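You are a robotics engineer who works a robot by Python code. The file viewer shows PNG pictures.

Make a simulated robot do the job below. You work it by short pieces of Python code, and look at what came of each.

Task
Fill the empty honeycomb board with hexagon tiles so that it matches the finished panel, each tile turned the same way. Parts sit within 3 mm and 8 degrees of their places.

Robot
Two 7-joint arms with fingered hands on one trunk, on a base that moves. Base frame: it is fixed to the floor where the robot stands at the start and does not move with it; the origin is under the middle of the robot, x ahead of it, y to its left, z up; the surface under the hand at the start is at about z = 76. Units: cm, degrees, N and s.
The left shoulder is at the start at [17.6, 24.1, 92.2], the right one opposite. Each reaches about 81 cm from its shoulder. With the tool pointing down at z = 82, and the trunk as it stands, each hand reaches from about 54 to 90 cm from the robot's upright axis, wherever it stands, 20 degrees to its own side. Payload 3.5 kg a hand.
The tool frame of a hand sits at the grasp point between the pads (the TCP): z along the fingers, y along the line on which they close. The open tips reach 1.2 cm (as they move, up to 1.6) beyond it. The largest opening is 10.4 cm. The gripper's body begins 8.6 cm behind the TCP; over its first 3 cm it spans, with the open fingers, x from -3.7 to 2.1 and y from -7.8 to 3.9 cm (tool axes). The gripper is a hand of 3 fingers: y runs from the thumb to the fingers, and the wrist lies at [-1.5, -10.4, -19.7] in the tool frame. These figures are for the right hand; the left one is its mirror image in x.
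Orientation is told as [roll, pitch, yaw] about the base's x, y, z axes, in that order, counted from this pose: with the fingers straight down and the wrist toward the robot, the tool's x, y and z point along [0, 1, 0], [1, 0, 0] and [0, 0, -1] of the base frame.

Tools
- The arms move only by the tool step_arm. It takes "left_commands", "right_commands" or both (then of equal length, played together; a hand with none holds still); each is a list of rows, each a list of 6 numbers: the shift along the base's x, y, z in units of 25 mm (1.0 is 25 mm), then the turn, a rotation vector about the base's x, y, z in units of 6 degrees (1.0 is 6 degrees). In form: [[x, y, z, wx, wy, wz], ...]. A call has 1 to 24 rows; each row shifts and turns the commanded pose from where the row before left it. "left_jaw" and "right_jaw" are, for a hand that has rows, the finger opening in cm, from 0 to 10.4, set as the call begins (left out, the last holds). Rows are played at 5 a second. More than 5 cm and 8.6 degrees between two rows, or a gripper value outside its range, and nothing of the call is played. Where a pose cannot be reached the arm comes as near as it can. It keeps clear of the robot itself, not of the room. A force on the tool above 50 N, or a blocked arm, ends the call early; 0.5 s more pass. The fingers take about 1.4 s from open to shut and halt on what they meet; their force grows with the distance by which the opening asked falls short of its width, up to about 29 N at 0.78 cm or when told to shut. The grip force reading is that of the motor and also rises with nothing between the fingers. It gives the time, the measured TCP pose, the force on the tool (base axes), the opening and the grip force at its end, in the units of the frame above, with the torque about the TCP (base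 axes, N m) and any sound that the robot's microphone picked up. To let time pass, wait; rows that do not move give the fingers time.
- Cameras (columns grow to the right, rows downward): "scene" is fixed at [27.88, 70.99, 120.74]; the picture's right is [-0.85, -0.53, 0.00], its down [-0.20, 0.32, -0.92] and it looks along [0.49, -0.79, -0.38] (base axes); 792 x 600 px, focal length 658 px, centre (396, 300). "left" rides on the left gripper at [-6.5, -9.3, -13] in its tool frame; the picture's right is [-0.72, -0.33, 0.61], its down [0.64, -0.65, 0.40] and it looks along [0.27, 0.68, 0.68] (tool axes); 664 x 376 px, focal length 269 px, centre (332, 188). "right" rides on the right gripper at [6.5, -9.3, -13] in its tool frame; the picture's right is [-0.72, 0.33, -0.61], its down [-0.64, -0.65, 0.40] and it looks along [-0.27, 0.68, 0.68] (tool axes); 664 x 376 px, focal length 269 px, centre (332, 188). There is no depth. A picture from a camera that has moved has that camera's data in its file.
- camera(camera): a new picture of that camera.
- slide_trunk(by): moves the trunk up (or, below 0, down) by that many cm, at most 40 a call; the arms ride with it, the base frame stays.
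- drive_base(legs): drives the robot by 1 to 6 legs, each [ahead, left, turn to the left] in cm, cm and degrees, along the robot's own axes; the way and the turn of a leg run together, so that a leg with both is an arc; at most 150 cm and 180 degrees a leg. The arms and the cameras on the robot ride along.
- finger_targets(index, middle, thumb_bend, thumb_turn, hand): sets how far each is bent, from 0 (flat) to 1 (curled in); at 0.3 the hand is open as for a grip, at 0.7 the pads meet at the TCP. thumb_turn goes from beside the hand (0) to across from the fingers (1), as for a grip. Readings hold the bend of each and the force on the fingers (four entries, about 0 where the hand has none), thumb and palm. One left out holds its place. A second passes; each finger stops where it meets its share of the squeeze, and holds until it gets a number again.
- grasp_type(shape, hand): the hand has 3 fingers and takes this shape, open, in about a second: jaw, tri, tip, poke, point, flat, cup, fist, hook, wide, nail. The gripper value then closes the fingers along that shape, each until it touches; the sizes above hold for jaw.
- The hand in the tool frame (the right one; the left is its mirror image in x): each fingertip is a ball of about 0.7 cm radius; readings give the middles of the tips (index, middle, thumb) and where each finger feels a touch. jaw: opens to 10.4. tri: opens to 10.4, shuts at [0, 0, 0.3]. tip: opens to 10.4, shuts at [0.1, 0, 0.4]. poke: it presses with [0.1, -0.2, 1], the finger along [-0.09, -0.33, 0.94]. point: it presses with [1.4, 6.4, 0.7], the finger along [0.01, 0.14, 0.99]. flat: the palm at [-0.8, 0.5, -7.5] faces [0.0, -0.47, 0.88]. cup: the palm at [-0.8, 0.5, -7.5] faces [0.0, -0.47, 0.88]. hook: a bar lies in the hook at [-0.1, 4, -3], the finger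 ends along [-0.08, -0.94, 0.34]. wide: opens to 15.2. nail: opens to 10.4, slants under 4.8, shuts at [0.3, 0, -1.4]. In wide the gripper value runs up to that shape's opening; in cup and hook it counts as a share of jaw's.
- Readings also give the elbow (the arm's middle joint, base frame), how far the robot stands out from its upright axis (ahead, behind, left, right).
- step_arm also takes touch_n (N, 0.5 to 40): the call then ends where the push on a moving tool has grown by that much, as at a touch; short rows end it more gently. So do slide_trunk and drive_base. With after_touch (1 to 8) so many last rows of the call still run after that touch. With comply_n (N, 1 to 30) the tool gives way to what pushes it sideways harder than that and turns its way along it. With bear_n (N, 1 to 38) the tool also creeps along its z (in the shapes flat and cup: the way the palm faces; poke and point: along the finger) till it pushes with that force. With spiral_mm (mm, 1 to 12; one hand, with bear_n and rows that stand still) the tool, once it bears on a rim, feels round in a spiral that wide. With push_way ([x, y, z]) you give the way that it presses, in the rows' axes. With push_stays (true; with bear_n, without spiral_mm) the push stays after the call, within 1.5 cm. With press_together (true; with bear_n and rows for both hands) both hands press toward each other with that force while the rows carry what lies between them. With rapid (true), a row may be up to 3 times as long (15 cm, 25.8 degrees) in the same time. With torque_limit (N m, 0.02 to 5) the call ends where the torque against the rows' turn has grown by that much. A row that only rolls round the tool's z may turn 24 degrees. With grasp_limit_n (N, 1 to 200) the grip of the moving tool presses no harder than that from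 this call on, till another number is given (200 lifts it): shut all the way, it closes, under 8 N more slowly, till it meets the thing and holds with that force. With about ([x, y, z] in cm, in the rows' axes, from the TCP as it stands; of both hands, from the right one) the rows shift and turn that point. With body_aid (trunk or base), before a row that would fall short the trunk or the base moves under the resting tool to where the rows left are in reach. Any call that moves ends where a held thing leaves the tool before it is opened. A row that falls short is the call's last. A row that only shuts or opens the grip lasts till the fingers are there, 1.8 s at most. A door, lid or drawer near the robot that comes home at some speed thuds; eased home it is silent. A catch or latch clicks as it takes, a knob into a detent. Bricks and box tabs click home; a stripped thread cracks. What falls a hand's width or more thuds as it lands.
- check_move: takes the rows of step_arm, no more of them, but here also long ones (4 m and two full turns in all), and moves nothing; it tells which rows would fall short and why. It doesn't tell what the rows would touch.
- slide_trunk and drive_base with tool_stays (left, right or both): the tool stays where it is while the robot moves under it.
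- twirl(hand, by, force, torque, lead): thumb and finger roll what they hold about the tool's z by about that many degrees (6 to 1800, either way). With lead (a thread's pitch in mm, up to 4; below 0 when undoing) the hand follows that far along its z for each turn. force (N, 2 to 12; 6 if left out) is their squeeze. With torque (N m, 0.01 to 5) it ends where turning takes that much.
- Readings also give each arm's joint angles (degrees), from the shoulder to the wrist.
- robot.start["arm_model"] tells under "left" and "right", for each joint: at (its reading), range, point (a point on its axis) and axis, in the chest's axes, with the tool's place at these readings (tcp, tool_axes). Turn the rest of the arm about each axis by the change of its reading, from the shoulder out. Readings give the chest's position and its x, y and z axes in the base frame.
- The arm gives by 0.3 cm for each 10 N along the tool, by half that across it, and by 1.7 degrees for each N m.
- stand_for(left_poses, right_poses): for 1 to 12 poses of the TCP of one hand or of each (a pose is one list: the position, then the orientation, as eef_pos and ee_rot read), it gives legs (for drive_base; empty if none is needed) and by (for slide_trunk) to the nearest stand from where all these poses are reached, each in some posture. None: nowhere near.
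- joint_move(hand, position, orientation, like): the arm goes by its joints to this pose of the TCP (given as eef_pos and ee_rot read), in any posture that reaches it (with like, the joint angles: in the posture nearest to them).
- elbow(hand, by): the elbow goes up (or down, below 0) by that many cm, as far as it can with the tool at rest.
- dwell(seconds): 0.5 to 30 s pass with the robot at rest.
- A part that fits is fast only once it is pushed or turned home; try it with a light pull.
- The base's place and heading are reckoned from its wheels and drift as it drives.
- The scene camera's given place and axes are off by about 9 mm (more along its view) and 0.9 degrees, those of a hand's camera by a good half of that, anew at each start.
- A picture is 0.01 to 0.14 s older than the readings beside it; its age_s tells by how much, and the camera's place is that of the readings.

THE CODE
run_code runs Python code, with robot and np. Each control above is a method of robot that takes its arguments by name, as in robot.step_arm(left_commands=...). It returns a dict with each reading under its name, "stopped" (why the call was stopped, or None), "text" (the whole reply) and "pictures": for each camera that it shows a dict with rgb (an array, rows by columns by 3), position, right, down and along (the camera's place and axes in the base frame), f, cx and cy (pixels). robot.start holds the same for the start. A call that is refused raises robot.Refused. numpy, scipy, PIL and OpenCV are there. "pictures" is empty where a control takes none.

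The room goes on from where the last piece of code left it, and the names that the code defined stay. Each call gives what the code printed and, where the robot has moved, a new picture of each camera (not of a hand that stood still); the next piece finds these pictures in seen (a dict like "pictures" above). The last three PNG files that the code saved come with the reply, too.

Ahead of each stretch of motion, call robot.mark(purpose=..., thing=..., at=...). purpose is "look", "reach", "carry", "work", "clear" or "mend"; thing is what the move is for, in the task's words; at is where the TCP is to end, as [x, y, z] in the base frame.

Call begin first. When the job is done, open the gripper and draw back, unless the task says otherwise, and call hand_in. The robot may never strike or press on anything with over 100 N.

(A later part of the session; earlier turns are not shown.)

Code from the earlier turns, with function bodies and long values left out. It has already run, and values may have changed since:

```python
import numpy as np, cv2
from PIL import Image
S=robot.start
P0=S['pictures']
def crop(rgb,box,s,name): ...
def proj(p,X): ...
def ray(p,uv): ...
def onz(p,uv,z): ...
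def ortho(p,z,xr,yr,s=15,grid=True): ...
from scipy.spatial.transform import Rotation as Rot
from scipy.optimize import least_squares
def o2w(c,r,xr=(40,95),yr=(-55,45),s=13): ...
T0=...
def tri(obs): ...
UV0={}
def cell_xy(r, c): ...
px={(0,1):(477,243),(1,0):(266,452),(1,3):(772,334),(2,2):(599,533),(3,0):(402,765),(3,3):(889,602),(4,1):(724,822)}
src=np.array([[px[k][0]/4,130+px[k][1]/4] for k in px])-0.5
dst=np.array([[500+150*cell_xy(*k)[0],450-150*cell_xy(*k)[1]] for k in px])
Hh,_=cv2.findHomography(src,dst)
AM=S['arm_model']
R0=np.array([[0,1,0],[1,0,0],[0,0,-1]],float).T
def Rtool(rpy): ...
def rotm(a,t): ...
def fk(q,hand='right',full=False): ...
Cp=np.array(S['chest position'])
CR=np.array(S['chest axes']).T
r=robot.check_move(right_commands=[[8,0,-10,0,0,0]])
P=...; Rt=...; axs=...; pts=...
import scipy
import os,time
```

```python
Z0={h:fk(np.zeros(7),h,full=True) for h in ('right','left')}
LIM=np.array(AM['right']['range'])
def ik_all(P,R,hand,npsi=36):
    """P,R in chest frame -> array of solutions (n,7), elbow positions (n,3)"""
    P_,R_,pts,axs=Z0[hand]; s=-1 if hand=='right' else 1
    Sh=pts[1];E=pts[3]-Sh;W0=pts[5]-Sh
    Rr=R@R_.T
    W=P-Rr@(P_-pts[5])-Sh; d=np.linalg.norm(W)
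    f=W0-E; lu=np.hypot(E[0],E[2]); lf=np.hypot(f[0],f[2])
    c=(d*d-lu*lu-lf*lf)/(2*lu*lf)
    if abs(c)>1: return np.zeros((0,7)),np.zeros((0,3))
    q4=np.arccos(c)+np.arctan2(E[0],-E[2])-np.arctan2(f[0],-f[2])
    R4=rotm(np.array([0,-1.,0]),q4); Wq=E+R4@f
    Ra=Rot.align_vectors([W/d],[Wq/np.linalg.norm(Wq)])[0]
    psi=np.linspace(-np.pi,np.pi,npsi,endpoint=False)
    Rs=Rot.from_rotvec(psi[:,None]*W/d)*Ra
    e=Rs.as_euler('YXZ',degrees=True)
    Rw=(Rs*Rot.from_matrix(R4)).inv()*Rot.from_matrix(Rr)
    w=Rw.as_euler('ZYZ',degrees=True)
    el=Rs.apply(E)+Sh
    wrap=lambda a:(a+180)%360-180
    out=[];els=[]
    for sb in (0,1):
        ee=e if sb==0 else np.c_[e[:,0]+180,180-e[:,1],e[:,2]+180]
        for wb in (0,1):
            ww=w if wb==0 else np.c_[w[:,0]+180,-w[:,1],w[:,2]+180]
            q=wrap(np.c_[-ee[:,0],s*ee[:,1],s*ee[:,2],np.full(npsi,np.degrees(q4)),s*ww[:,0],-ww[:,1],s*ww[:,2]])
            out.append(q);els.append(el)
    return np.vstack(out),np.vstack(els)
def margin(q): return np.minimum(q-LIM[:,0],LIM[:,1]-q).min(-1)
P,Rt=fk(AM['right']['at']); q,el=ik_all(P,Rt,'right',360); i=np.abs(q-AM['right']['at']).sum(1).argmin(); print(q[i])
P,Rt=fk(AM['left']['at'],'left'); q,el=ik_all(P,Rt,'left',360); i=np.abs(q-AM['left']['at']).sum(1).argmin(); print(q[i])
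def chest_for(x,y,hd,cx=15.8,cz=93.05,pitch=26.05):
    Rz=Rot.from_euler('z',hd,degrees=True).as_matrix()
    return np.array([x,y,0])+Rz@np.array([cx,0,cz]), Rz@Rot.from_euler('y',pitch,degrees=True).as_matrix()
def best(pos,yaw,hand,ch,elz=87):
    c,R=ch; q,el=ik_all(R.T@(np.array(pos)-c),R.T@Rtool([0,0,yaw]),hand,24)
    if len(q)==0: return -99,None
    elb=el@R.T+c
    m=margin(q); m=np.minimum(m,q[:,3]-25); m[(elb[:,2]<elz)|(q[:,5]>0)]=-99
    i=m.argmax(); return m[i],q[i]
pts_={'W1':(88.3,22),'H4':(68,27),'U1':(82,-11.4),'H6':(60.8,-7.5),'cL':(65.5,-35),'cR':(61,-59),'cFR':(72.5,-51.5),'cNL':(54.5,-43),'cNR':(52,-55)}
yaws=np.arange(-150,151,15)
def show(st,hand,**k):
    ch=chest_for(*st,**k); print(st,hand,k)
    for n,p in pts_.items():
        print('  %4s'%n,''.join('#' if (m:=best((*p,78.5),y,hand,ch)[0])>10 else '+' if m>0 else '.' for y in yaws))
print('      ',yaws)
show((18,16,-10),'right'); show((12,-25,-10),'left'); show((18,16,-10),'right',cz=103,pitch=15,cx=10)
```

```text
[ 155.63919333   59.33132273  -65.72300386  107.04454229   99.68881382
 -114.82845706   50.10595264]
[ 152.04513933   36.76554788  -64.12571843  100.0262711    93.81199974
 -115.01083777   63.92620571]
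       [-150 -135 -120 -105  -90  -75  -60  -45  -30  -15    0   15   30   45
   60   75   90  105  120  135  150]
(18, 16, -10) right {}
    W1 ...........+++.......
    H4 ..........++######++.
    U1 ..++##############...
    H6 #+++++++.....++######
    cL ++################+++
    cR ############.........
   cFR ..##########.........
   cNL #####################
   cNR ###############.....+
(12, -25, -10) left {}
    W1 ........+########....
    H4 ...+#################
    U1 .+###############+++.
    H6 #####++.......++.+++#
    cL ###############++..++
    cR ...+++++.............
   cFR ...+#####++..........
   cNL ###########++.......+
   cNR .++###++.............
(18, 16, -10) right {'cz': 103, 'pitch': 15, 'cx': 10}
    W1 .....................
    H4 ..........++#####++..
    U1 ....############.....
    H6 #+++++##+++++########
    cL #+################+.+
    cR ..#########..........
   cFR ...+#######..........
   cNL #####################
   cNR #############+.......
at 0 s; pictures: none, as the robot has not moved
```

```python
from scipy.ndimage import map_coordinates, gaussian_filter
def hexv(a,yaw):  # a: across flats; a flat faces 'yaw'
    t=np.radians(yaw+30+60*np.arange(6)); return np.c_[np.cos(t),np.sin(t)]*a/np.sqrt(3)
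HV=hexv(1.0,0)
def tile_edges(kind):
    """unit-size edges: (p,q,scale index, bright side sign). scale idx 0 outline,1 ring outer,2 ring inner,3 pattern. left of p->q is 'inside'"""
    E=[]
    for i in range(6): E.append((HV[i],HV[(i+1)%6],0,0))
    if kind[0]=='R':
        sg=-1 if kind=='Ryellow' else 1
        for i in range(6):
            E.append((HV[i],HV[(i+1)%6],1,sg)); E.append((HV[i],HV[(i+1)%6],2,-sg))
    elif kind[-1]=='W':
        ap=np.array([.5,0]); E.append((ap,HV[2],3,1)); E.append((HV[3],ap,3,1))
    else:
        E.append((HV[4],HV[1],4,1))
    return E
def edge_meas(pic,A,B,sign=0,rng=2.5,trim=0.18,mask=None,vis=None,img=None):
    """A,B 3D ends. returns list of (t, measured px, normal) fitted to the edge, normal points to the left of A->B seen from above"""
    a,b=proj(pic,A),proj(pic,B)
    if min((A-pic['position'])@pic['along'],(B-pic['position'])@pic['along'])<3: return None
    L=np.linalg.norm(b-a)
    if L<4: return None
    tr=max(trim,2.0/L)
    n=int(np.clip(L*(1-2*tr)/1.0,3,30)); ts=np.linspace(tr,1-tr,n)
    X=A+(B-A)*ts[:,None]; u=proj(pic,X); d=(b-a)/L; nr=np.array([d[1],-d[0]])
    H,W=pic['rgb'].shape[:2]
    ok=(u[:,0]>rng+3)&(u[:,0]<W-rng-3)&(u[:,1]>rng+3)&(u[:,1]<H-rng-3)
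    if mask is not None: ok&=~mask[np.clip(u[:,1].astype(int),0,H-1),np.clip(u[:,0].astype(int),0,W-1)]
    if vis is not None: ok&=vis(X)
    if ok.sum()<3: return None
    ts,u=ts[ok],u[ok]
    if 'sm' not in pic: pic['sm']=gaussian_filter(pic['rgb'].astype(np.float32),(0.6,0.6,0))
    ss=np.arange(-rng-1,rng+1.01,0.25)
    pp=(u[:,None,:]+ss[None,:,None]*nr-0.5).astype(np.float32)
    prof=cv2.remap(pic['sm'],pp[...,0],pp[...,1],cv2.INTER_CUBIC)
    g=(prof[:,4:]-prof[:,:-4]); sm=ss[2:-2]
    G=np.linalg.norm(g,axis=2) if sign==0 else sign*g.sum(2)/1.73
    out=[]
    k=len(ts); groups=np.array_split(np.arange(k),2 if k>=8 else 1)
    for gi in groups:
        Gm=np.median(G[gi],0) if len(gi)>5 else G[gi].mean(0)
        Gw=Gm*np.exp(-0.5*(sm/(1.3*rng))**2); j=Gw.argmax()
        while 0<j<len(sm)-1 and (Gm[j-1]>Gm[j] or Gm[j+1]>Gm[j]): j=j-1 if Gm[j-1]>Gm[j+1] else j+1
        if j<2 or j>len(sm)-3 or Gm[j]<9: continue
        Ga=G[gi].mean(0); lo,hi=max(j-4,0),min(j+5,len(sm)); w=np.clip(Ga[lo:hi]-0.5*Ga[j],0,None)
        if w.sum()<=0: continue
        off=(w*sm[lo:hi]).sum()/w.sum(); m=gi[len(gi)//2]
        out.append((ts[m],u[m]+off*nr,nr,min(1,Gm[j]/35)*min(1,np.sqrt(len(gi)/5))))
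    return out
GEO=dict(a=4.4,r1=0.66,r2=0.33,w=1.0,zt=77.75,th=1.2)
def scales(g): return np.array([g['a'],g['a']*g['r1'],g['a']*g['r2'],g['a']*g['w'],g['a']])
def rot2(t): t=np.radians(t); return np.array([[np.cos(t),-np.sin(t)],[np.sin(t),np.cos(t)]])
def tile_obs(pic,kind,pose,z,rng=2.5,mask=None,vis=None,M=None):
    sc=scales(GEO); R=rot2(pose[2]); O=[]
    for p,q,si,sg in tile_edges(kind):
        A=np.r_[pose[:2]+R@p*sc[si],z];B=np.r_[pose[:2]+R@q*sc[si],z]
        m=edge_meas(pic,A,B,sg,rng,trim=0.25 if si==3 else 0.18,mask=mask,vis=vis)
        for t,u,nr,w in (m or []): O.append([*(p+(q-p)*t),si,sg,*u,*nr,w*(0.6 if si==0 else 1)])
    return np.array(O).reshape(-1,9)
def tile_res(pic,O,pose,z,g=None,bias=0):
    sc=scales(g or GEO)[O[:,2].astype(int)]
    X=np.c_[pose[:2]+(O[:,:2]*sc[:,None])@rot2(pose[2]).T,np.full(len(O),z)]
    return (((proj(pic,X)-O[:,4:6])*O[:,6:8]).sum(1)-bias*O[:,3])*O[:,8]
def fit_tile(pic,kind,pose,z,rngs=(3,2,1.5),mask=None,vis=None):
    pose=np.array(pose,float)
    for rng in rngs:
        O=tile_obs(pic,kind,pose,z,rng,mask,vis)
        if len(O)<5: return pose,9,O
        r=least_squares(lambda p:tile_res(pic,O,p,z),pose,loss='soft_l1',f_scale=0.3,x_scale=[1,1,20]); pose=r.x
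    return pose,np.sqrt(np.mean(r.fun**2)),O
def draw_tiles(pic,items,s=3,box=None,name='a.png',extra=None):
    im=cv2.resize(pic['rgb'],None,fx=s,fy=s,interpolation=cv2.INTER_CUBIC); sc=scales(GEO)
    segs=[]
    for kind,pose,z in items:
        R=rot2(pose[2])
        for p,q,si,sg in tile_edges(kind): segs.append((np.r_[pose[:2]+R@p*sc[si],z],np.r_[pose[:2]+R@q*sc[si],z],(255,0,255)))
    for A,B,col in segs+(extra or []):
        if min((A-pic['position'])@pic['along'],(B-pic['position'])@pic['along'])<3: continue
        a,b=proj(pic,A)*s-.5,proj(pic,B)*s-.5
        cv2.line(im,tuple((a*16).astype(int)),tuple((b*16).astype(int)),col,1,cv2.LINE_AA,4)
    if box: im=im[int(box[1]*s):int(box[3]*s),int(box[0]*s):int(box[2]*s)]
    Image.fromarray(im).save(name)
KIND={t[0]:t[1] for t in T0}
FIT={}
for n,k,l,s_,r,a in T0:
    FIT[n]={}
    for cam in ('left','scene','right'):
        if cam not in UV0[n]: continue
        p=onz(P0[cam],UV0[n][cam],77.75)[:2]
        cand=[fit_tile(P0[cam],k,[*p,a0],77.75) for a0 in ([-20,0,20] if k[0]=='R' else [a-6,a,a+6])]
        b=min(cand,key=lambda c:c[1]+0.5/np.sqrt(len(c[2])+1)*5); FIT[n][cam]=b
    print(n,*[(c,np.round(f[0],1),round(f[1],2),len(f[2])) for c,f in FIT[n].items()])
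draw_tiles(P0['left'],[(KIND[n],f['left'][0],77.75) for n,f in FIT.items()],4,(310,20,650,280),'a.png')
draw_tiles(P0['scene'],[(KIND[n],f['scene'][0],77.75) for n,f in FIT.items() if 'scene' in f],4,(160,290,480,500),'b.png')
```

```text
W1 ('left', array([ 89.4,  22.2, -36.3]), np.float64(0.19), 8) ('scene', array([ 88.1,  22.2, -37.1]), np.float64(0.11), 16)
B1 ('left', array([  88.9,   15.2, 1831.9]), np.float64(0.48), 10) ('scene', array([ 87.9,  15.2, -23. ]), np.float64(0.37), 18)
W2 ('left', array([86.8,  8.4, 12.6]), np.float64(0.17), 10) ('scene', array([85.7,  8.6, 15.8]), np.float64(0.15), 12) ('right', array([84.1,  8.4, 13.4]), np.float64(0.12), 9)
H3 ('left', array([85.6, -3. , 44.5]), np.float64(0.11), 10) ('scene', array([84.6, -2.7, 44.4]), np.float64(0.09), 12) ('right', array([82.9, -2.7, 43.6]), np.float64(0.1), 12)
U1 ('left', array([ 83.1, -11.7, -31.6]), np.float64(0.53), 17) ('scene', array([ 82.2, -11.5,  26.9]), np.float64(0.27), 16) ('right', array([ 80.4, -11.3,  26.3]), np.float64(0.32), 12)
H1 ('left', array([ 83.3,  24.1, 176.9]), np.float64(0.08), 8) ('scene', array([ 82.2,  24.1, 177.5]), np.float64(0.14), 12)
H2 ('left', array([81.3, 16.4, 76.8]), np.float64(0.08), 9) ('scene', array([80.3, 16.5, 77.5]), np.float64(0.16), 14)
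U2 ('left', array([80.1,  9.6, 17.9]), np.float64(0.39), 12) ('scene', array([79.2,  9.8,  3.6]), np.float64(0.37), 18) ('right', array([77.7,  9.6, 17.6]), np.float64(0.24), 14)
U3 ('left', array([78.8,  2.9, 17.3]), np.float64(0.41), 16) ('scene', array([78. ,  3.1, 10.9]), np.float64(0.3), 15) ('right', array([76.4,  3.1, 16.8]), np.float64(0.3), 18)
B2 ('left', array([77.6, -3.8, 17.5]), np.float64(0.41), 16) ('scene', array([76.8, -3.6, 22.9]), np.float64(0.29), 16) ('right', array([75.2, -3.5, 16.1]), np.float64(0.29), 17)
W5 ('left', array([ 75. , -11.6, -29.3]), np.float64(0.14), 16) ('scene', array([ 74.3, -11.3, -27.1]), np.float64(0.27), 13) ('right', array([ 72.5, -11. , -28.5]), np.float64(0.22), 14)
W3 ('left', array([ 75.9,  24.3, -37.1]), np.float64(0.16), 11) ('scene', array([ 74.9,  24.3, -37.5]), np.float64(0.13), 16)
XH ('left', array([74.7, 17.6, 17.3]), np.float64(0.11), 10) ('scene', array([73.8, 17.6, 17.9]), np.float64(0.14), 14)
B3 ('left', array([72.9, 10.9, -6.7]), np.float64(0.37), 19) ('scene', array([72.1, 11. , -3.4]), np.float64(0.29), 20) ('right', array([70.7, 11. , -5.9]), np.float64(0.36), 18)
Y ('left', array([72.2,  4.1, 13. ]), np.float64(0.4), 20) ('scene', array([71.4,  4.3, 13.9]), np.float64(0.26), 20) ('right', array([70. ,  4.4,  9.9]), np.float64(0.36), 24)
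XD ('left', array([70.9, -2.6, 12.9]), np.float64(0.46), 22) ('scene', array([70.3, -2.4,  9.5]), np.float64(0.28), 18) ('right', array([68.7, -2.2, 11.6]), np.float64(0.39), 25)
W6 ('left', array([  68.1,  -10.5, -124.4]), np.float64(0.15), 16) ('right', array([  66. ,  -10. , -124.4]), np.float64(0.07), 16)
H4 ('left', array([  68.9,   27.3, -113.1]), np.float64(0.1), 12) ('scene', array([  68.1,   27.2, -113.5]), np.float64(0.18), 14)
W4 ('left', array([67.9, 20.2, 49.4]), np.float64(0.24), 14) ('scene', array([67.1, 20.2, 50.9]), np.float64(0.2), 16)
XW ('left', array([66.7, 12.1, 22.9]), np.float64(0.11), 16) ('scene', array([66. , 12.1, 23.7]), np.float64(0.19), 13)
H5 ('left', array([ 6.430e+01,  1.000e-01, -1.655e+02]), np.float64(0.09), 14) ('scene', array([  63.7,    0.2, -165. ]), np.float64(0.22), 12) ('right', array([  62.3,    0.5, -166.4]), np.float64(0.12), 14)
H6 ('left', array([61.9, -7.8, 80.5]), np.float64(0.15), 14) ('right', array([59.9, -7.2, 80.1]), np.float64(0.21), 14)
at 0 s; pictures: a.png, b.png
```

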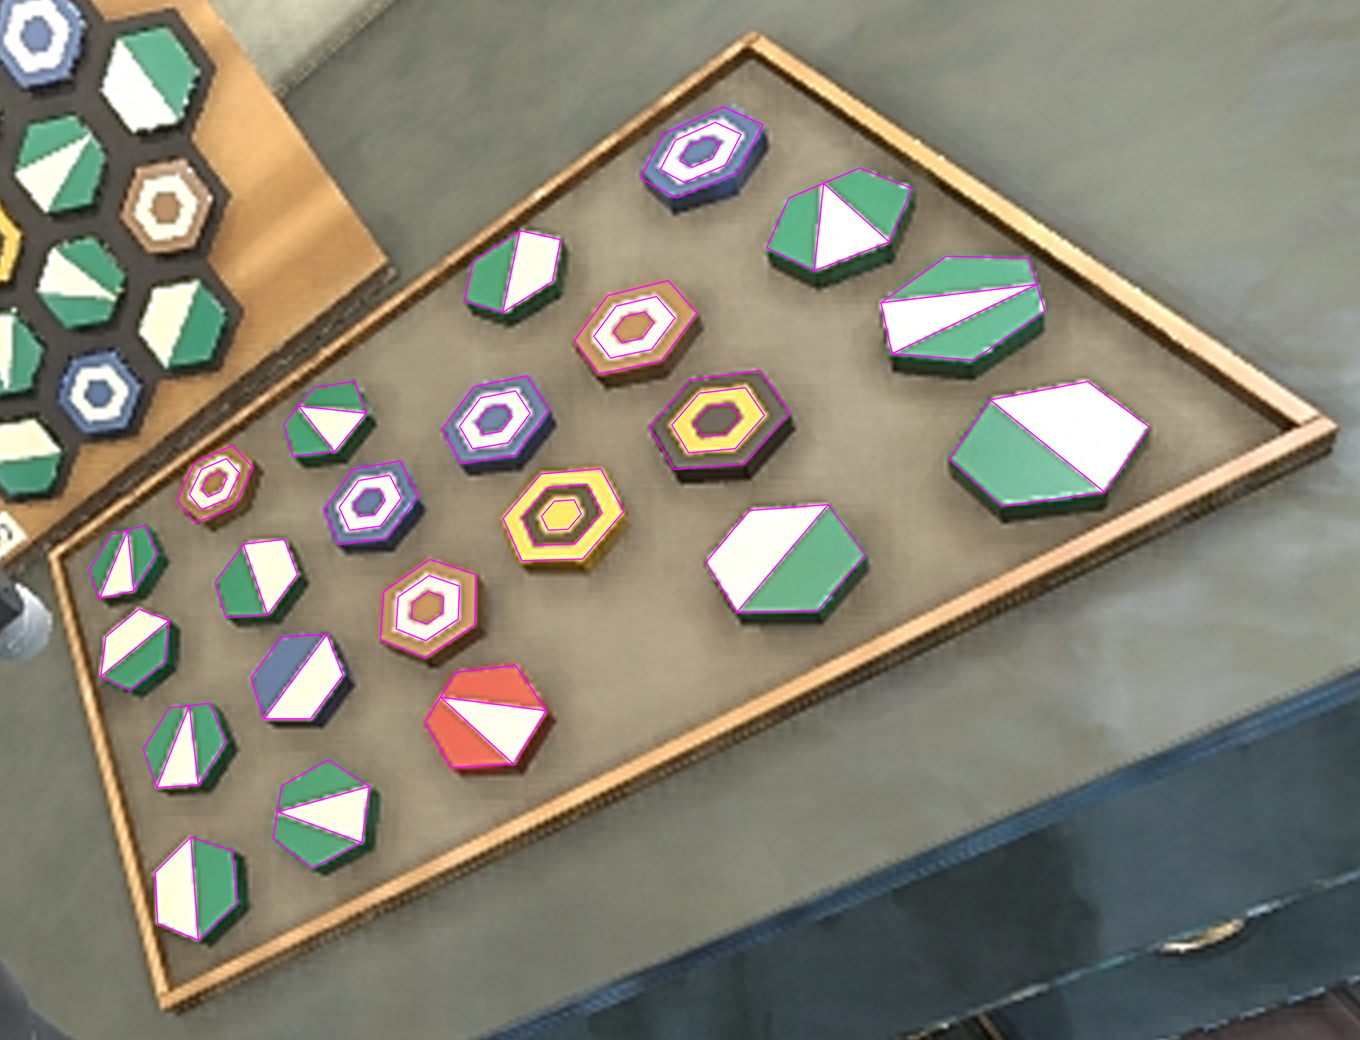

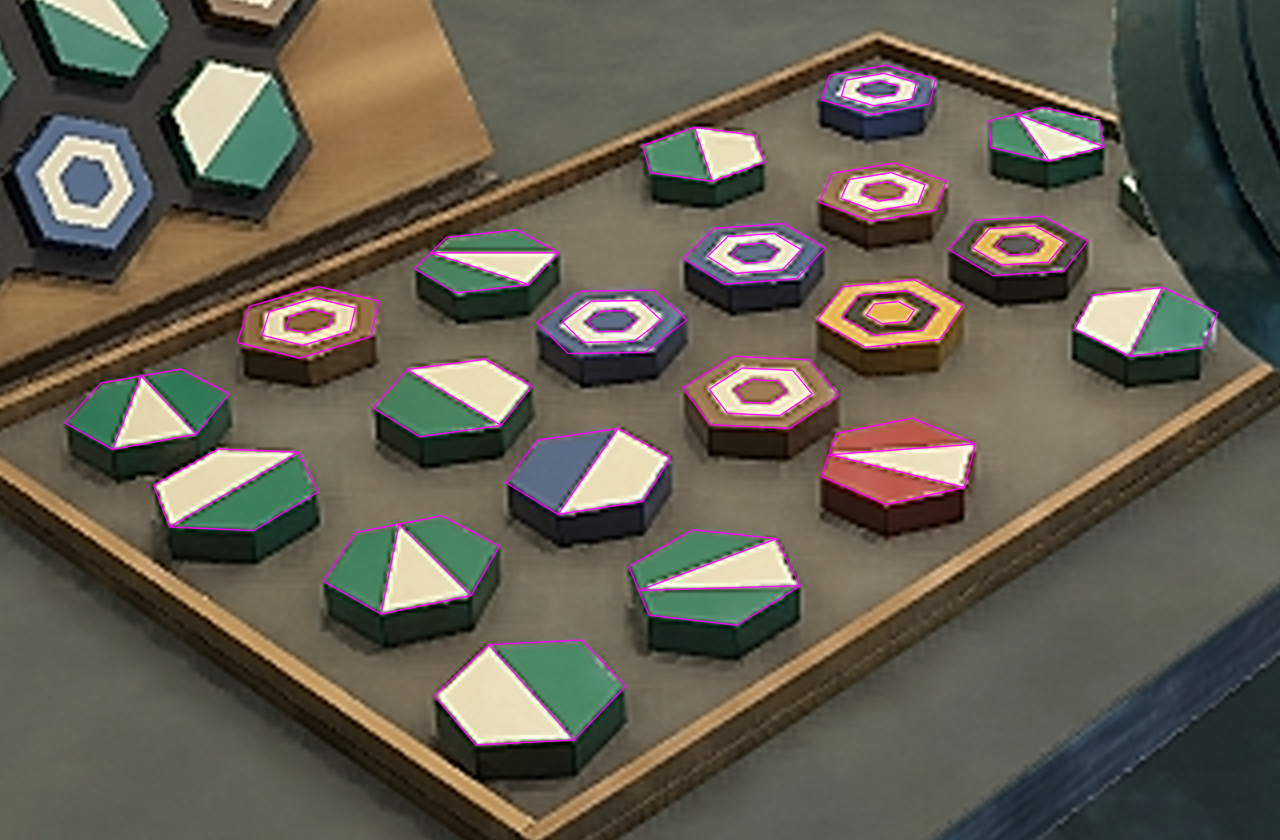

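```python
def corr(p,d,e=None):
    """d: mount error (tx,ty,tz cm; rx,ry,rz deg in camera axes); e: world error of that picture (shift, rotvec deg about the camera)"""
    R=np.c_[p['right'],p['down'],p['along']]
    if 'Ro' not in p:
        U,_,Vt=np.linalg.svd(R); p['Ro']=U@Vt
    R=p['Ro']; pos=p['position']+R@d[:3]; R=R@rv(d[3:6])
    if e is not None:
        pos=pos+e[:3]; R=rv(e[3:6])@R
    q={k:p[k] for k in ('rgb','f','cx','cy')}
    if 'sm' not in p: p['sm']=gaussian_filter(p['rgb'].astype(np.float32),(0.6,0.6,0))
    q.update(sm=p['sm'],position=pos,right=R[:,0],down=R[:,1],along=R[:,2]); return q
def rv(v): return cv2.Rodrigues(np.radians(np.asarray(v,float)))[0]
class BA:
    def __init__(s): s.v={};s.mu={};s.sg={};s.blocks=[]
    def add(s,k,v,sg,mu=None): s.v[k]=np.array(v,float); s.mu[k]=np.array(v if mu is None else mu,float); s.sg[k]=np.broadcast_to(np.array(sg,float),s.v[k].shape).copy()
    def solve(s,it=4,sig=0.22,free=None):
        keys=[k for k in s.v if free is None or k in free]; ix={};n=0
        for k in keys: ix[k]=np.arange(n,n+len(s.v[k])); n+=len(s.v[k])
        for _ in range(it):
            A=np.zeros((n,n));b=np.zeros(n);rs=[]
            for k in keys: A[ix[k],ix[k]]+=1/s.sg[k]**2; b[ix[k]]+=(s.mu[k]-s.v[k])/s.sg[k]**2
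            for ks,f in s.blocks:
                if not any(k in ix for k in ks): continue
                vs=[s.v[k] for k in ks]; r=f(*vs); J=[];I=[]
                for j,k in enumerate(ks):
                    if k not in ix: continue
                    for i in range(len(vs[j])):
                        v=list(vs); v[j]=vs[j].copy(); v[j][i]+=1e-4; J.append((f(*v)-r)/1e-4)
                    I+=list(ix[k])
                J=np.array(J).T; w=1/(1+(r/(1.5*sig))**2)/sig**2; I=np.array(I)
                A[np.ix_(I,I)]+=J.T@(J*w[:,None]); b[I]-=J.T@(w*r); rs.append(r)
            dx=np.linalg.solve(A,b)
            for k in keys: s.v[k]=s.v[k]+dx[ix[k]]
        C=np.sqrt(np.diag(np.linalg.inv(A))); s.sd={k:C[ix[k]] for k in keys}
        rs=np.concatenate(rs); return len(rs),1.48*np.median(np.abs(rs))
def geo(v): return dict(a=v[0],r1=v[1],r2=v[2],w=v[3],zt=v[4],th=1.2)
ba=BA(); ba.add('geo',[4.4,.67,.35,1,77.75],[.2,.05,.05,.05,1])
for c in P0:
    ba.add('d'+c,np.zeros(6),[.5,.5,.8,.5,.5,.5] if c=='scene' else [.3,.3,.4,.3,.3,.3]); ba.add('b'+c,[0],.3)
for n in FIT:
    f=FIT[n]['left'][0].copy(); f[0]-=1
    if KIND[n][0]=='R': f[2]=(f[2]+30)%60-30
    ba.add(n,f,[5,5,50])
GEO.update(r1=.67,r2=.35)
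def blk(p,O): return lambda d,t,g,b: tile_res(corr(p,d),O,t,g[4],geo(g),b[0])
for rnd in range(3):
    ba.blocks=[]
    for n in FIT:
        for c in FIT[n]:
            if rnd==0:
                f=FIT[n][c][0].copy(); f[2]=ba.v[n][2]; O=fit_tile(P0[c],KIND[n],f,77.75,(2,))[2]
            else: O=tile_obs(corr(P0[c],ba.v['d'+c]),KIND[n],ba.v[n],GEO['zt'],1.5)
            ba.blocks.append((['d'+c,n,'geo','b'+c],blk(P0[c],O)))
    print(ba.solve(5)); GEO.update(geo(ba.v['geo']))
for k in ba.v: print(k,np.round(ba.v[k],2),np.round(ba.sd[k],2))
```

```text
(811, np.float64(0.11062822718236968))
(844, np.float64(0.10588583285491174))
(838, np.float64(0.10229640825609389))
geo [ 4.37  0.69  0.39  0.98 77.95] [0.03 0.   0.   0.01 0.34]
dscene [ 0.01 -0.33 -0.26 -0.2   0.26  0.36] [0.32 0.28 0.53 0.06 0.18 0.08]
bscene [0.06] [0.03]
dright [ 0.31 -0.27  0.45  0.42  0.25  0.12] [0.25 0.24 0.26 0.14 0.14 0.14]
bright [0.23] [0.03]
dleft [ 0.23  0.46 -0.15 -0.21  0.21  0.39] [0.22 0.21 0.24 0.14 0.14 0.13]
bleft [0.18] [0.03]
W1 [ 87.88  22.02 -37.5 ] [0.42 0.3  1.18]
B1 [ 87.55  15.11 -26.59] [0.41 0.28 3.88]
W2 [85.27  8.53 14.59] [0.4  0.26 1.7 ]
H3 [84.01 -2.66 44.02] [0.4  0.25 1.06]
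U1 [ 81.57 -11.31  22.09] [0.39 0.26 4.42]
H1 [ 81.99  24.   176.9 ] [0.38 0.3  1.72]
H2 [79.95 16.42 76.94] [0.37 0.27 1.27]
U2 [78.75  9.77 12.93] [0.36 0.25 2.96]
U3 [77.51  3.15 12.83] [0.35 0.24 3.15]
B2 [76.26 -3.47 19.12] [0.35 0.24 3.1 ]
W5 [ 73.55 -11.05 -28.82] [0.34 0.25 1.04]
W3 [ 74.67  24.25 -37.72] [0.34 0.29 1.06]
XH [73.44 17.65 17.29] [0.33 0.26 1.16]
B3 [71.69 11.03 -4.93] [0.32 0.24 1.86]
Y [70.95  4.38 11.18] [0.32 0.23 1.68]
XD [69.71 -2.23 11.78] [0.31 0.23 1.78]
W6 [  66.9   -10.03 -124.38] [0.3  0.24 1.08]
H4 [  67.86   27.17 -113.87] [0.3  0.29 1.02]
W4 [66.82 20.25 50.01] [0.3  0.26 1.23]
XW [65.62 12.24 22.97] [0.29 0.23 1.16]
H5 [  63.19    0.44 -165.82] [0.28 0.22 0.85]
H6 [60.8  -7.33 80.56] [0.28 0.22 0.85]
at 0 s; pictures: none, as the robot has not moved
```

```python
CELLS=[(r,c) for r,n in enumerate([3,4,5,4,3]) for c in range(n)]
def cell_uv(k): xy=cell_xy(*k); return np.array([xy[1],-xy[0]])   # board frame: u away, v left, in pitches
CUV={k:cell_uv(k) for k in CELLS}
HB=hexv(1.0,30)
def cell_pos(k,B): return B[:2]+rot2(B[2])@CUV[k]*B[4]
# B: x,y,yaw,zrim,pitch,inner,rimh
def board_obs(pic,B,cells,rng=2.5,mask=None,vis=None):
    O=[];R=rot2(B[2])
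    for k in cells:
        c=cell_pos(k,B)
        for i in range(6):
            p,q=HB[i],HB[(i+1)%6]; out=R@(p+q); mid=c+out/2*B[5]
            v=mid-pic['position'][:2]; far=float(out@v>0)
            z=B[3]-far*B[6]
            m=edge_meas(pic,np.r_[c+R@p*B[5],z],np.r_[c+R@q*B[5],z],1,rng,trim=0.24,mask=mask,vis=vis)
            for t,u,nr,w in (m or []): O.append([*(p+(q-p)*t),far,1,*u,*nr,w,*CUV[k]])
    return np.array(O).reshape(-1,11)
def board_res(pic,O,B,bias=0):
    X=np.c_[B[:2]+(O[:,9:11]*B[4]+O[:,:2]*B[5])@rot2(B[2]).T,B[3]-O[:,2]*B[6]]
    return (((proj(pic,X)-O[:,4:6])*O[:,6:8]).sum(1)-bias)*O[:,8]
def board_segs(B,cells=CELLS,col=(0,255,0)):
    R=rot2(B[2]); return [(np.r_[cell_pos(k,B)+R@HB[i]*B[5],B[3]],np.r_[cell_pos(k,B)+R@HB[(i+1)%6]*B[5],B[3]],col) for k in cells for i in range(6)]
pr=corr(P0['right'],ba.v['dright']); pl=corr(P0['left'],ba.v['dleft']); ps=corr(P0['scene'],ba.v['dscene'])
cp={(2,0):(512,352),(1,0):(640,335),(0,0):(745,315),(3,0):(487,525),(2,1):(625,482),(1,1):(740,447),(4,0):(457,717),(3,1):(610,652)}
W={k:onz(pr,[190+v[0]/5,150+v[1]/5],77.2)[:2] for k,v in cp.items()}
r=least_squares(lambda b:np.concatenate([cell_pos(k,[b[0],b[1],b[2],0,b[3]])-W[k] for k in W]),[63,-47,-10,6.1]); print(r.x,np.abs(r.fun).max())
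B=np.array([*r.x[:3],77.2,r.x[3],4.8,0.3])
for rng in (3,2,1.5):
    O=board_obs(pr,B,list(cp),rng)
    f=lambda b: board_res(pr,O,np.r_[b[:3],B[3],b[3:]])
    r=least_squares(f,np.r_[B[:3],B[4:]],loss='soft_l1',f_scale=.3); B=np.r_[r.x[:3],B[3],r.x[3:]]; print(B,r.fun.std())
draw_tiles(pr,[],5,(190,150,460,376),'a.png',board_segs(B))
# tray rim top outer corners
def sc_(x,y): return [130+x/4,280+y/4]
def lc_(x,y): return [310+x/4,20+y/4]
print('tray FL',tri([(ps,sc_(50,464)),(pl,lc_(47,551))]))
print('tray FR',tri([(ps,sc_(996,70)),(pl,lc_(754,32)),(pr,[1320/5,541/5])]))
print('tray NL',tri([(ps,sc_(656,880)),(pl,lc_(165,1004))]))
print('tray NR',tri([(pl,lc_(1338,427)),(pr,[612/5,888/5])]))
print('tray NL bottom',onz(ps,sc_(658,930),76), 'table corner',onz(ps,[724,257],76), 'edge',onz(ps,[[560,395],[140,590]],76))
print('board corners',onz(pr,[[190+92/5,150+594/5],[190+632/5,150+76/5]],76.9))
print('easel BL',onz(ps,[282/4,130+1192/4],76),'easel TR',tri([(ps,[825/4,130+66/4]),(ps,[825/4,130+66/4+1e-3]),(pl,[200+455/3,0])]))
crop(P0['scene']['rgb'],(240,405,380,500),9,'b.png')
```

```text
[ 65.37769544 -48.06492843 -10.25422265   6.33728769] 0.27150439599647314
[ 65.4478717  -48.17493708  -9.87367947  77.2          6.32222263
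   4.6132537    0.26329889] 0.07430534928849271
[ 65.44532054 -48.17032853  -9.88662251  77.2          6.32075655
   4.60550179   0.25741449] 0.0718459493115944
[ 65.4458082  -48.17003108  -9.88365571  77.2          6.32082599
   4.60531829   0.25766776] 0.07181726111221293
tray FL [93.69431134 25.88304654 77.61535888]
tray FR [ 85.44586    -17.26389738  77.57793579]
tray NL [64.33149041 31.26896433 77.41433766]
tray NR [ 56.11637364 -11.88124242  77.30602389]
tray NL bottom [64.23442018 31.43063848 76.        ] table corner [ 37.5630054  -76.50257406  76.        ] edge [[48.82578973 -4.45579395 76.        ]
 [69.3805094  46.0581416  76.        ]]
board corners [[ 52.69782134 -28.307128    76.9       ]
 [ 83.96467825 -33.81581358  76.9       ]]
easel BL [97.33679343 33.82757017 76.        ] easel TR [102.72916153   0.11064864 101.58776405]
at 0 s; pictures: a.png, b.png
```

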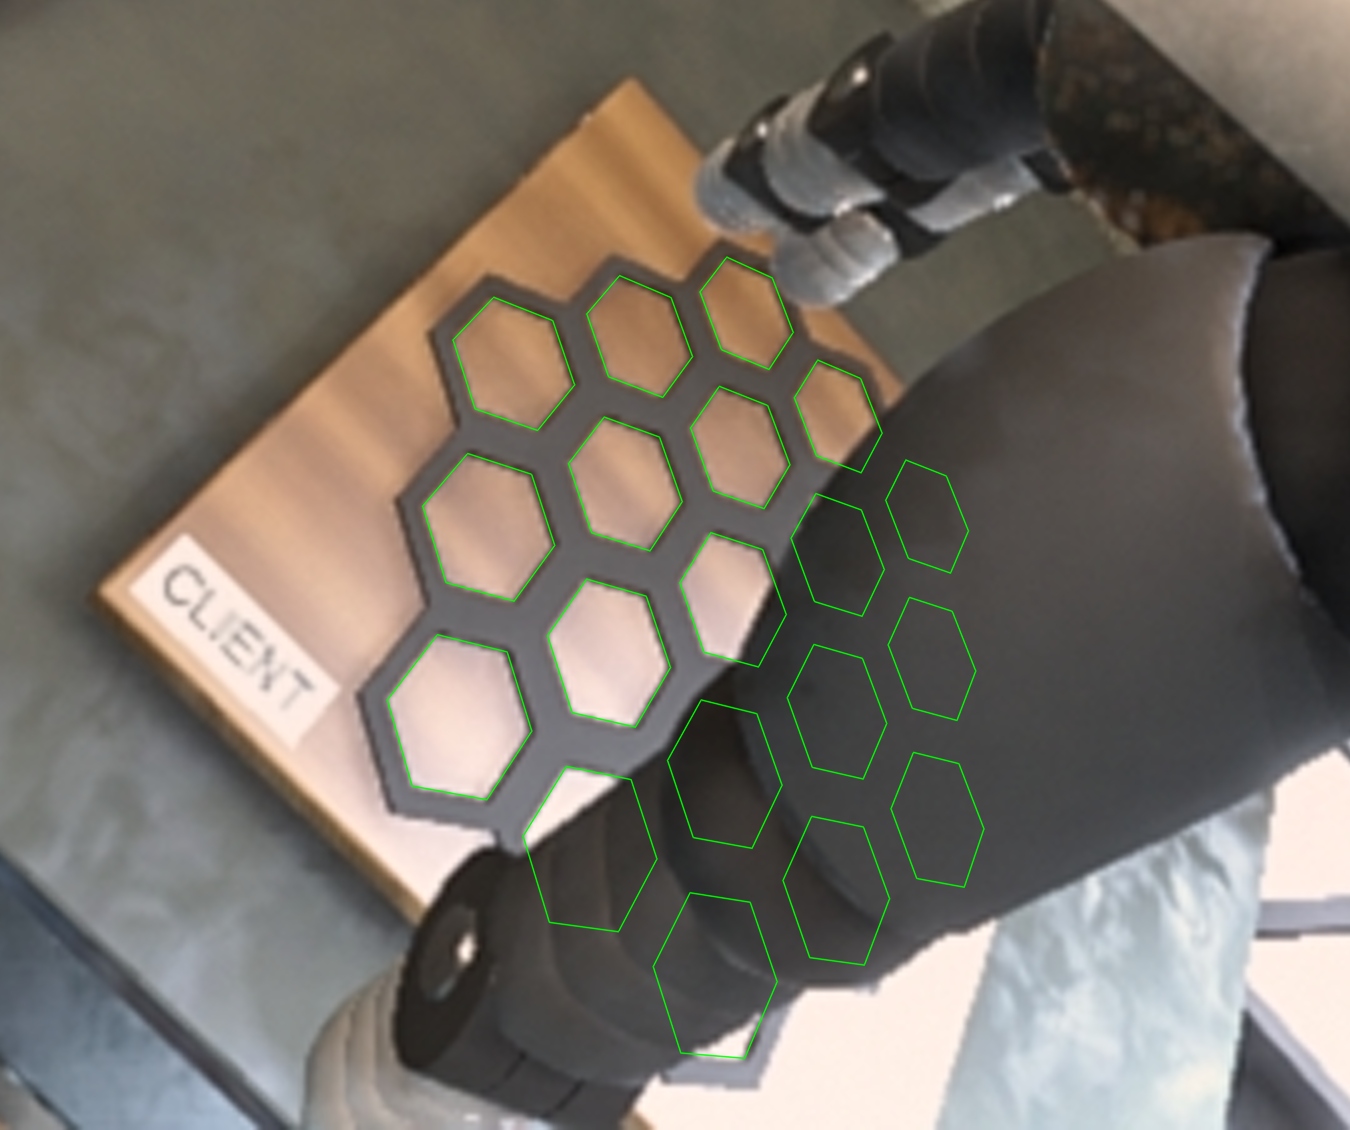

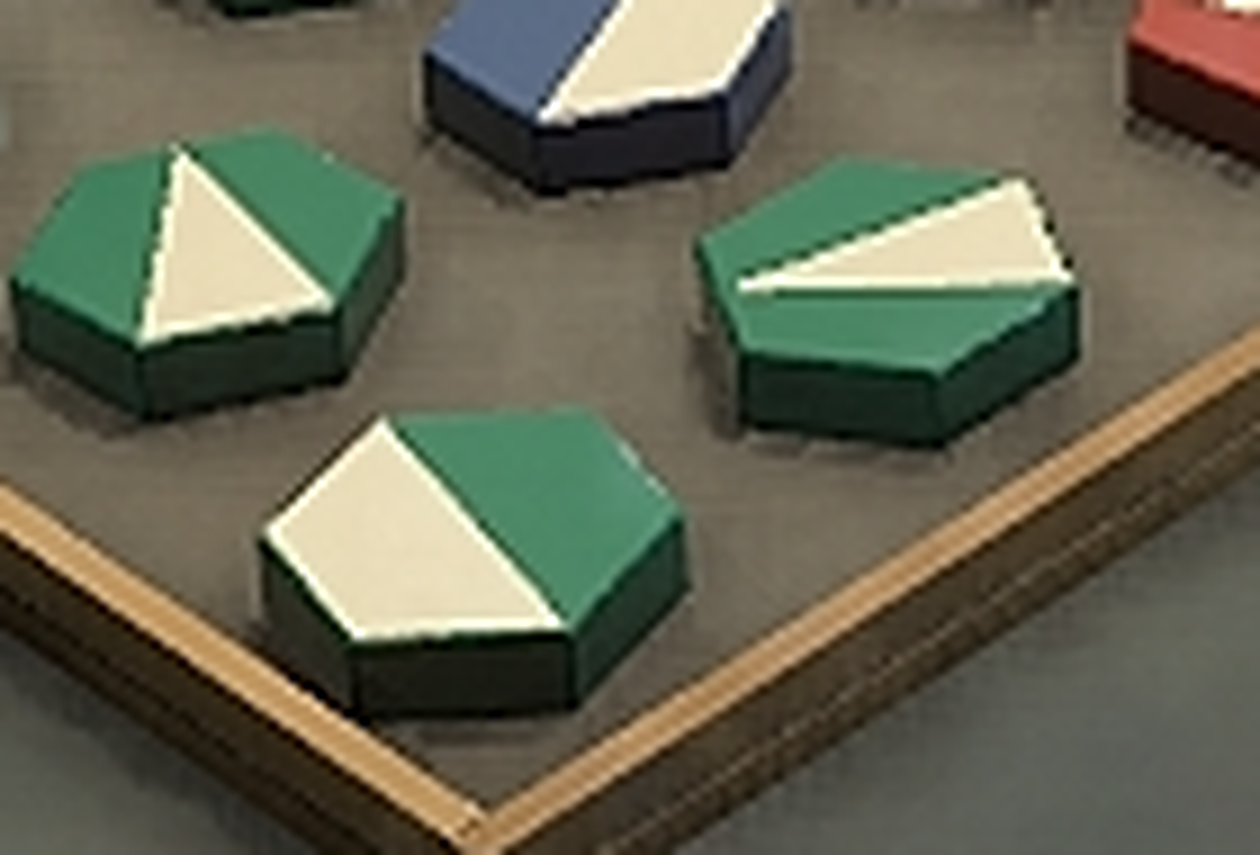

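```python
from scipy.optimize import linear_sum_assignment
TILES={n:ba.v[n].copy() for n in FIT}
TRAY=np.array([[93.7,25.9],[85.45,-17.3],[56.1,-11.9],[64.3,31.3]])
TARGET={}
for k in CELLS:
    uv=CUV[k]; rr=np.linalg.norm(uv); ang=np.degrees(np.arctan2(uv[1],uv[0]))
    if rr<.1: TARGET[k]=('Ryellow',30)
    elif rr<1.1: TARGET[k]=('W',round(ang))
    elif rr>1.9: TARGET[k]=('H',round(ang))
    else: TARGET[k]=('Rbrown' if k in [(0,1),(3,0),(3,3)] else 'Rblue',30)
print(TARGET)
wrap=lambda a:(np.asarray(a)+180)%360-180
def poly_dist(p,V):
    d=[];ins=True;sg=None
    for i in range(len(V)):
        a,b=V[i],V[(i+1)%len(V)]; t=np.clip((p-a)@(b-a)/((b-a)@(b-a)),0,1); d.append(np.linalg.norm(p-a-t*(b-a)))
    return min(d)
TIPX=(-0.6,1.1,0.0)
def tips_xy(c,yaw,op):
    y=rot2(yaw)@[1,0]; x=rot2(yaw)@[0,1]
    return [c+x*TIPX[0]+y*(op/2+.7),c+x*TIPX[1]+y*(op/2+.7),c+x*TIPX[2]-y*(op/2+.7)]
def tray_clear(n,yaw,present,op=5.3,tiles=None,tray=None):
    tiles=tiles or TILES; tray=TRAY if tray is None else tray
    best_=9;who=None
    for p in tips_xy(tiles[n][:2],yaw,op):
        d=poly_dist(p,tray)-0.6-0.7
        if d<best_: best_,who=d,'rim'
        for m in present:
            if m==n or np.linalg.norm(tiles[m][:2]-p)>5: continue
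            d=poly_dist(p,tiles[m][:2]+hexv(4.4,tiles[m][2]))-0.7
            if d<best_: best_,who=d,m
    return best_,who
for n in TILES:
    if n[0]=='X': continue
    ys=np.sort(wrap(TILES[n][2]+60*np.arange(6)))
    print(n,' '.join('%d:%.1f(%s)'%(y,*tray_clear(n,y,TILES)) for y in ys))
def best(pos,yaw,hand,ch,elz=88):
    c,R=ch; q,el=ik_all(R.T@(np.array(pos)-c),R.T@Rtool([0,0,yaw]),hand,36)
    if len(q)==0: return -99,None
    elb=el@R.T+c
    m=margin(q); m=np.minimum(m,q[:,3]-25); m[(elb[:,2]<elz)|(q[:,5]>0)|(q[:,0]<0)]=-99
    i=m.argmax(); return m[i],q[i]
def plan(st,hand='left',verbose=False):
    ch=chest_for(*st)
    pk={n:{int(j):best((*TILES[n][:2],78.5),TILES[n][2]+60*j,hand,ch) for j in range(6)} for n in TILES if n[0]!='X'}
    pc={k:{int(j):best((*cell_pos(k,B),78.5),B[2]+TARGET[k][1]+60*j,hand,ch) for j in range(6)} for k in CELLS}
    names=list(pk); C=np.full((19,19),1e4); ch_={}
    for a,n in enumerate(names):
        for b,k in enumerate(CELLS):
            if KIND[n]!=TARGET[k][0]: continue
            for j in range(6):
                for j2 in (range(6) if KIND[n][0]=='R' else [j]):
                    (m1,q1),(m2,q2)=pk[n][j],pc[k][j2]
                    if min(m1,m2)<0: continue
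                    c=np.abs(q1-q2).max()/10+40/(m1+2)+40/(m2+2)
                    if c<C[a,b]: C[a,b]=c; ch_[a,b]=(wrap(TILES[n][2]+60*j),wrap(B[2]+TARGET[k][1]+60*j2),m1,m2,q1,q2)
    I,J=linear_sum_assignment(C)
    if verbose:
        for a,b in zip(I,J): 
            v=ch_.get((a,b)); print(names[a],CELLS[b],None if v is None else (np.round(v[:4]),np.round(v[4]),np.round(v[5])))
    return C[I,J].sum(),min([min(ch_[a,b][2:4]) if (a,b) in ch_ else -99 for a,b in zip(I,J)])
t0=time.time()
for u0 in (12,16):
  for hd in (-25,-35,-45):
    row=[]
    for vs in (-12,-7,-2):
        sh=rot2(hd+10)@[17.6,24.05]; xy=rot2(-10)@[u0,vs-sh[1]]
        row.append((np.round(xy).tolist(),np.round(plan((*xy,hd))).tolist()))
    print(u0,hd,row)
print(time.time()-t0)
```

```text
{(0, 0): ('H', 30), (0, 1): ('Rbrown', 30), (0, 2): ('H', -30), (1, 0): ('Rblue', 30), (1, 1): ('W', 30), (1, 2): ('W', -30), (1, 3): ('Rblue', 30), (2, 0): ('H', 90), (2, 1): ('W', 90), (2, 2): ('Ryellow', 30), (2, 3): ('W', -90), (2, 4): ('H', -90), (3, 0): ('Rbrown', 30), (3, 1): ('W', 150), (3, 2): ('W', -150), (3, 3): ('Rbrown', 30), (4, 0): ('H', 150), (4, 1): ('Rblue', 30), (4, 2): ('H', -150)}
W1 -157:0.7(H1) -97:0.2(rim) -37:0.2(rim) 22:0.6(rim) 82:0.2(rim) 142:-0.3(H1)
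B1 -146:0.3(rim) -86:0.7(W2) -26:-0.8(rim) 33:-0.1(rim) 93:0.6(W1) 153:-0.5(rim)
W2 -165:0.3(U2) -105:0.4(B1) -45:0.3(rim) 14:0.4(rim) 74:0.6(B1) 134:0.5(U2)
H3 -135:0.9(rim) -75:0.5(rim) -15:-0.6(rim) 44:0.4(rim) 104:1.5(rim) 164:-0.5(rim)
U1 -157:0.8(rim) -97:0.5(rim) -37:0.1(rim) 22:0.5(rim) 82:0.5(rim) 142:0.7(rim)
H1 -123:-0.4(rim) -63:0.0(rim) -3:-0.1(W1) 56:-0.8(rim) 116:-0.3(rim) 176:0.2(W1)
H2 -163:0.5(XH) -103:0.4(U2) -43:1.2(B1) 16:1.0(XH) 76:0.5(U2) 136:0.3(XH)
U2 -167:0.8(W2) -107:0.4(U3) -47:0.5(W2) 12:0.3(W2) 72:0.4(H2) 132:1.0(B3)
U3 -167:0.2(Y) -107:0.4(B2) -47:1.5(Y) 12:0.8(Y) 72:0.4(U2) 132:0.6(Y)
B2 -160:0.5(XD) -100:0.5(U3) -40:1.2(XD) 19:1.1(XD) 79:0.4(U3) 139:0.4(XD)
W5 -148:-0.3(rim) -88:-0.7(rim) -28:0.8(W6) 31:0.5(rim) 91:-0.6(rim) 151:0.3(W6)
W3 -157:1.3(XH) -97:0.4(rim) -37:1.0(H1) 22:1.0(rim) 82:0.4(rim) 142:0.7(H4)
B3 -124:0.1(Y) -64:0.8(Y) -4:-0.2(XW) 55:0.4(XH) 115:1.0(XW) 175:-0.4(XW)
Y -168:0.7(U3) -108:0.4(B3) -48:0.7(U3) 11:0.2(U3) 71:0.1(B3) 131:1.6(B3)
W6 -124:-1.0(rim) -64:-0.6(rim) -4:0.1(W5) 55:-0.6(rim) 115:-0.2(rim) 175:0.4(W5)
H4 -173:-0.4(rim) -113:-1.1(rim) -53:-0.2(rim) 6:-0.2(rim) 66:-1.2(rim) 126:-0.6(rim)
W4 -129:1.1(rim) -69:1.4(XH) -9:-0.1(rim) 50:0.4(H4) 110:0.6(rim) 170:-0.1(rim)
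H5 -165:0.1(rim) -105:1.8(H6) -45:0.3(XD) 14:0.3(rim) 74:1.8(H6) 134:-0.0(rim)
H6 -159:-0.7(rim) -99:0.7(rim) -39:-0.5(rim) 20:-0.4(rim) 80:0.7(rim) 140:-1.0(rim)
12 -25 [([6.0, -32.0], [10196.0, -99.0]), ([7.0, -27.0], [244.0, 14.0]), ([8.0, -22.0], [214.0, 10.0])]
12 -35 [([7.0, -28.0], [246.0, 7.0]), ([8.0, -23.0], [220.0, 8.0]), ([9.0, -18.0], [223.0, 8.0])]
12 -45 [([8.0, -23.0], [261.0, 11.0]), ([9.0, -18.0], [239.0, 4.0]), ([10.0, -14.0], [247.0, 10.0])]
16 -25 [([10.0, -33.0], [236.0, 10.0]), ([11.0, -28.0], [218.0, 7.0]), ([12.0, -23.0], [214.0, 9.0])]
16 -35 [([11.0, -29.0], [249.0, 10.0]), ([12.0, -24.0], [231.0, 6.0]), ([13.0, -19.0], [238.0, 4.0])]
16 -45 [([12.0, -24.0], [271.0, 6.0]), ([13.0, -19.0], [288.0, 8.0]), ([14.0, -14.0], [245.0, 5.0])]
9.694096088409424
at 0 s; pictures: none, as the robot has not moved
```

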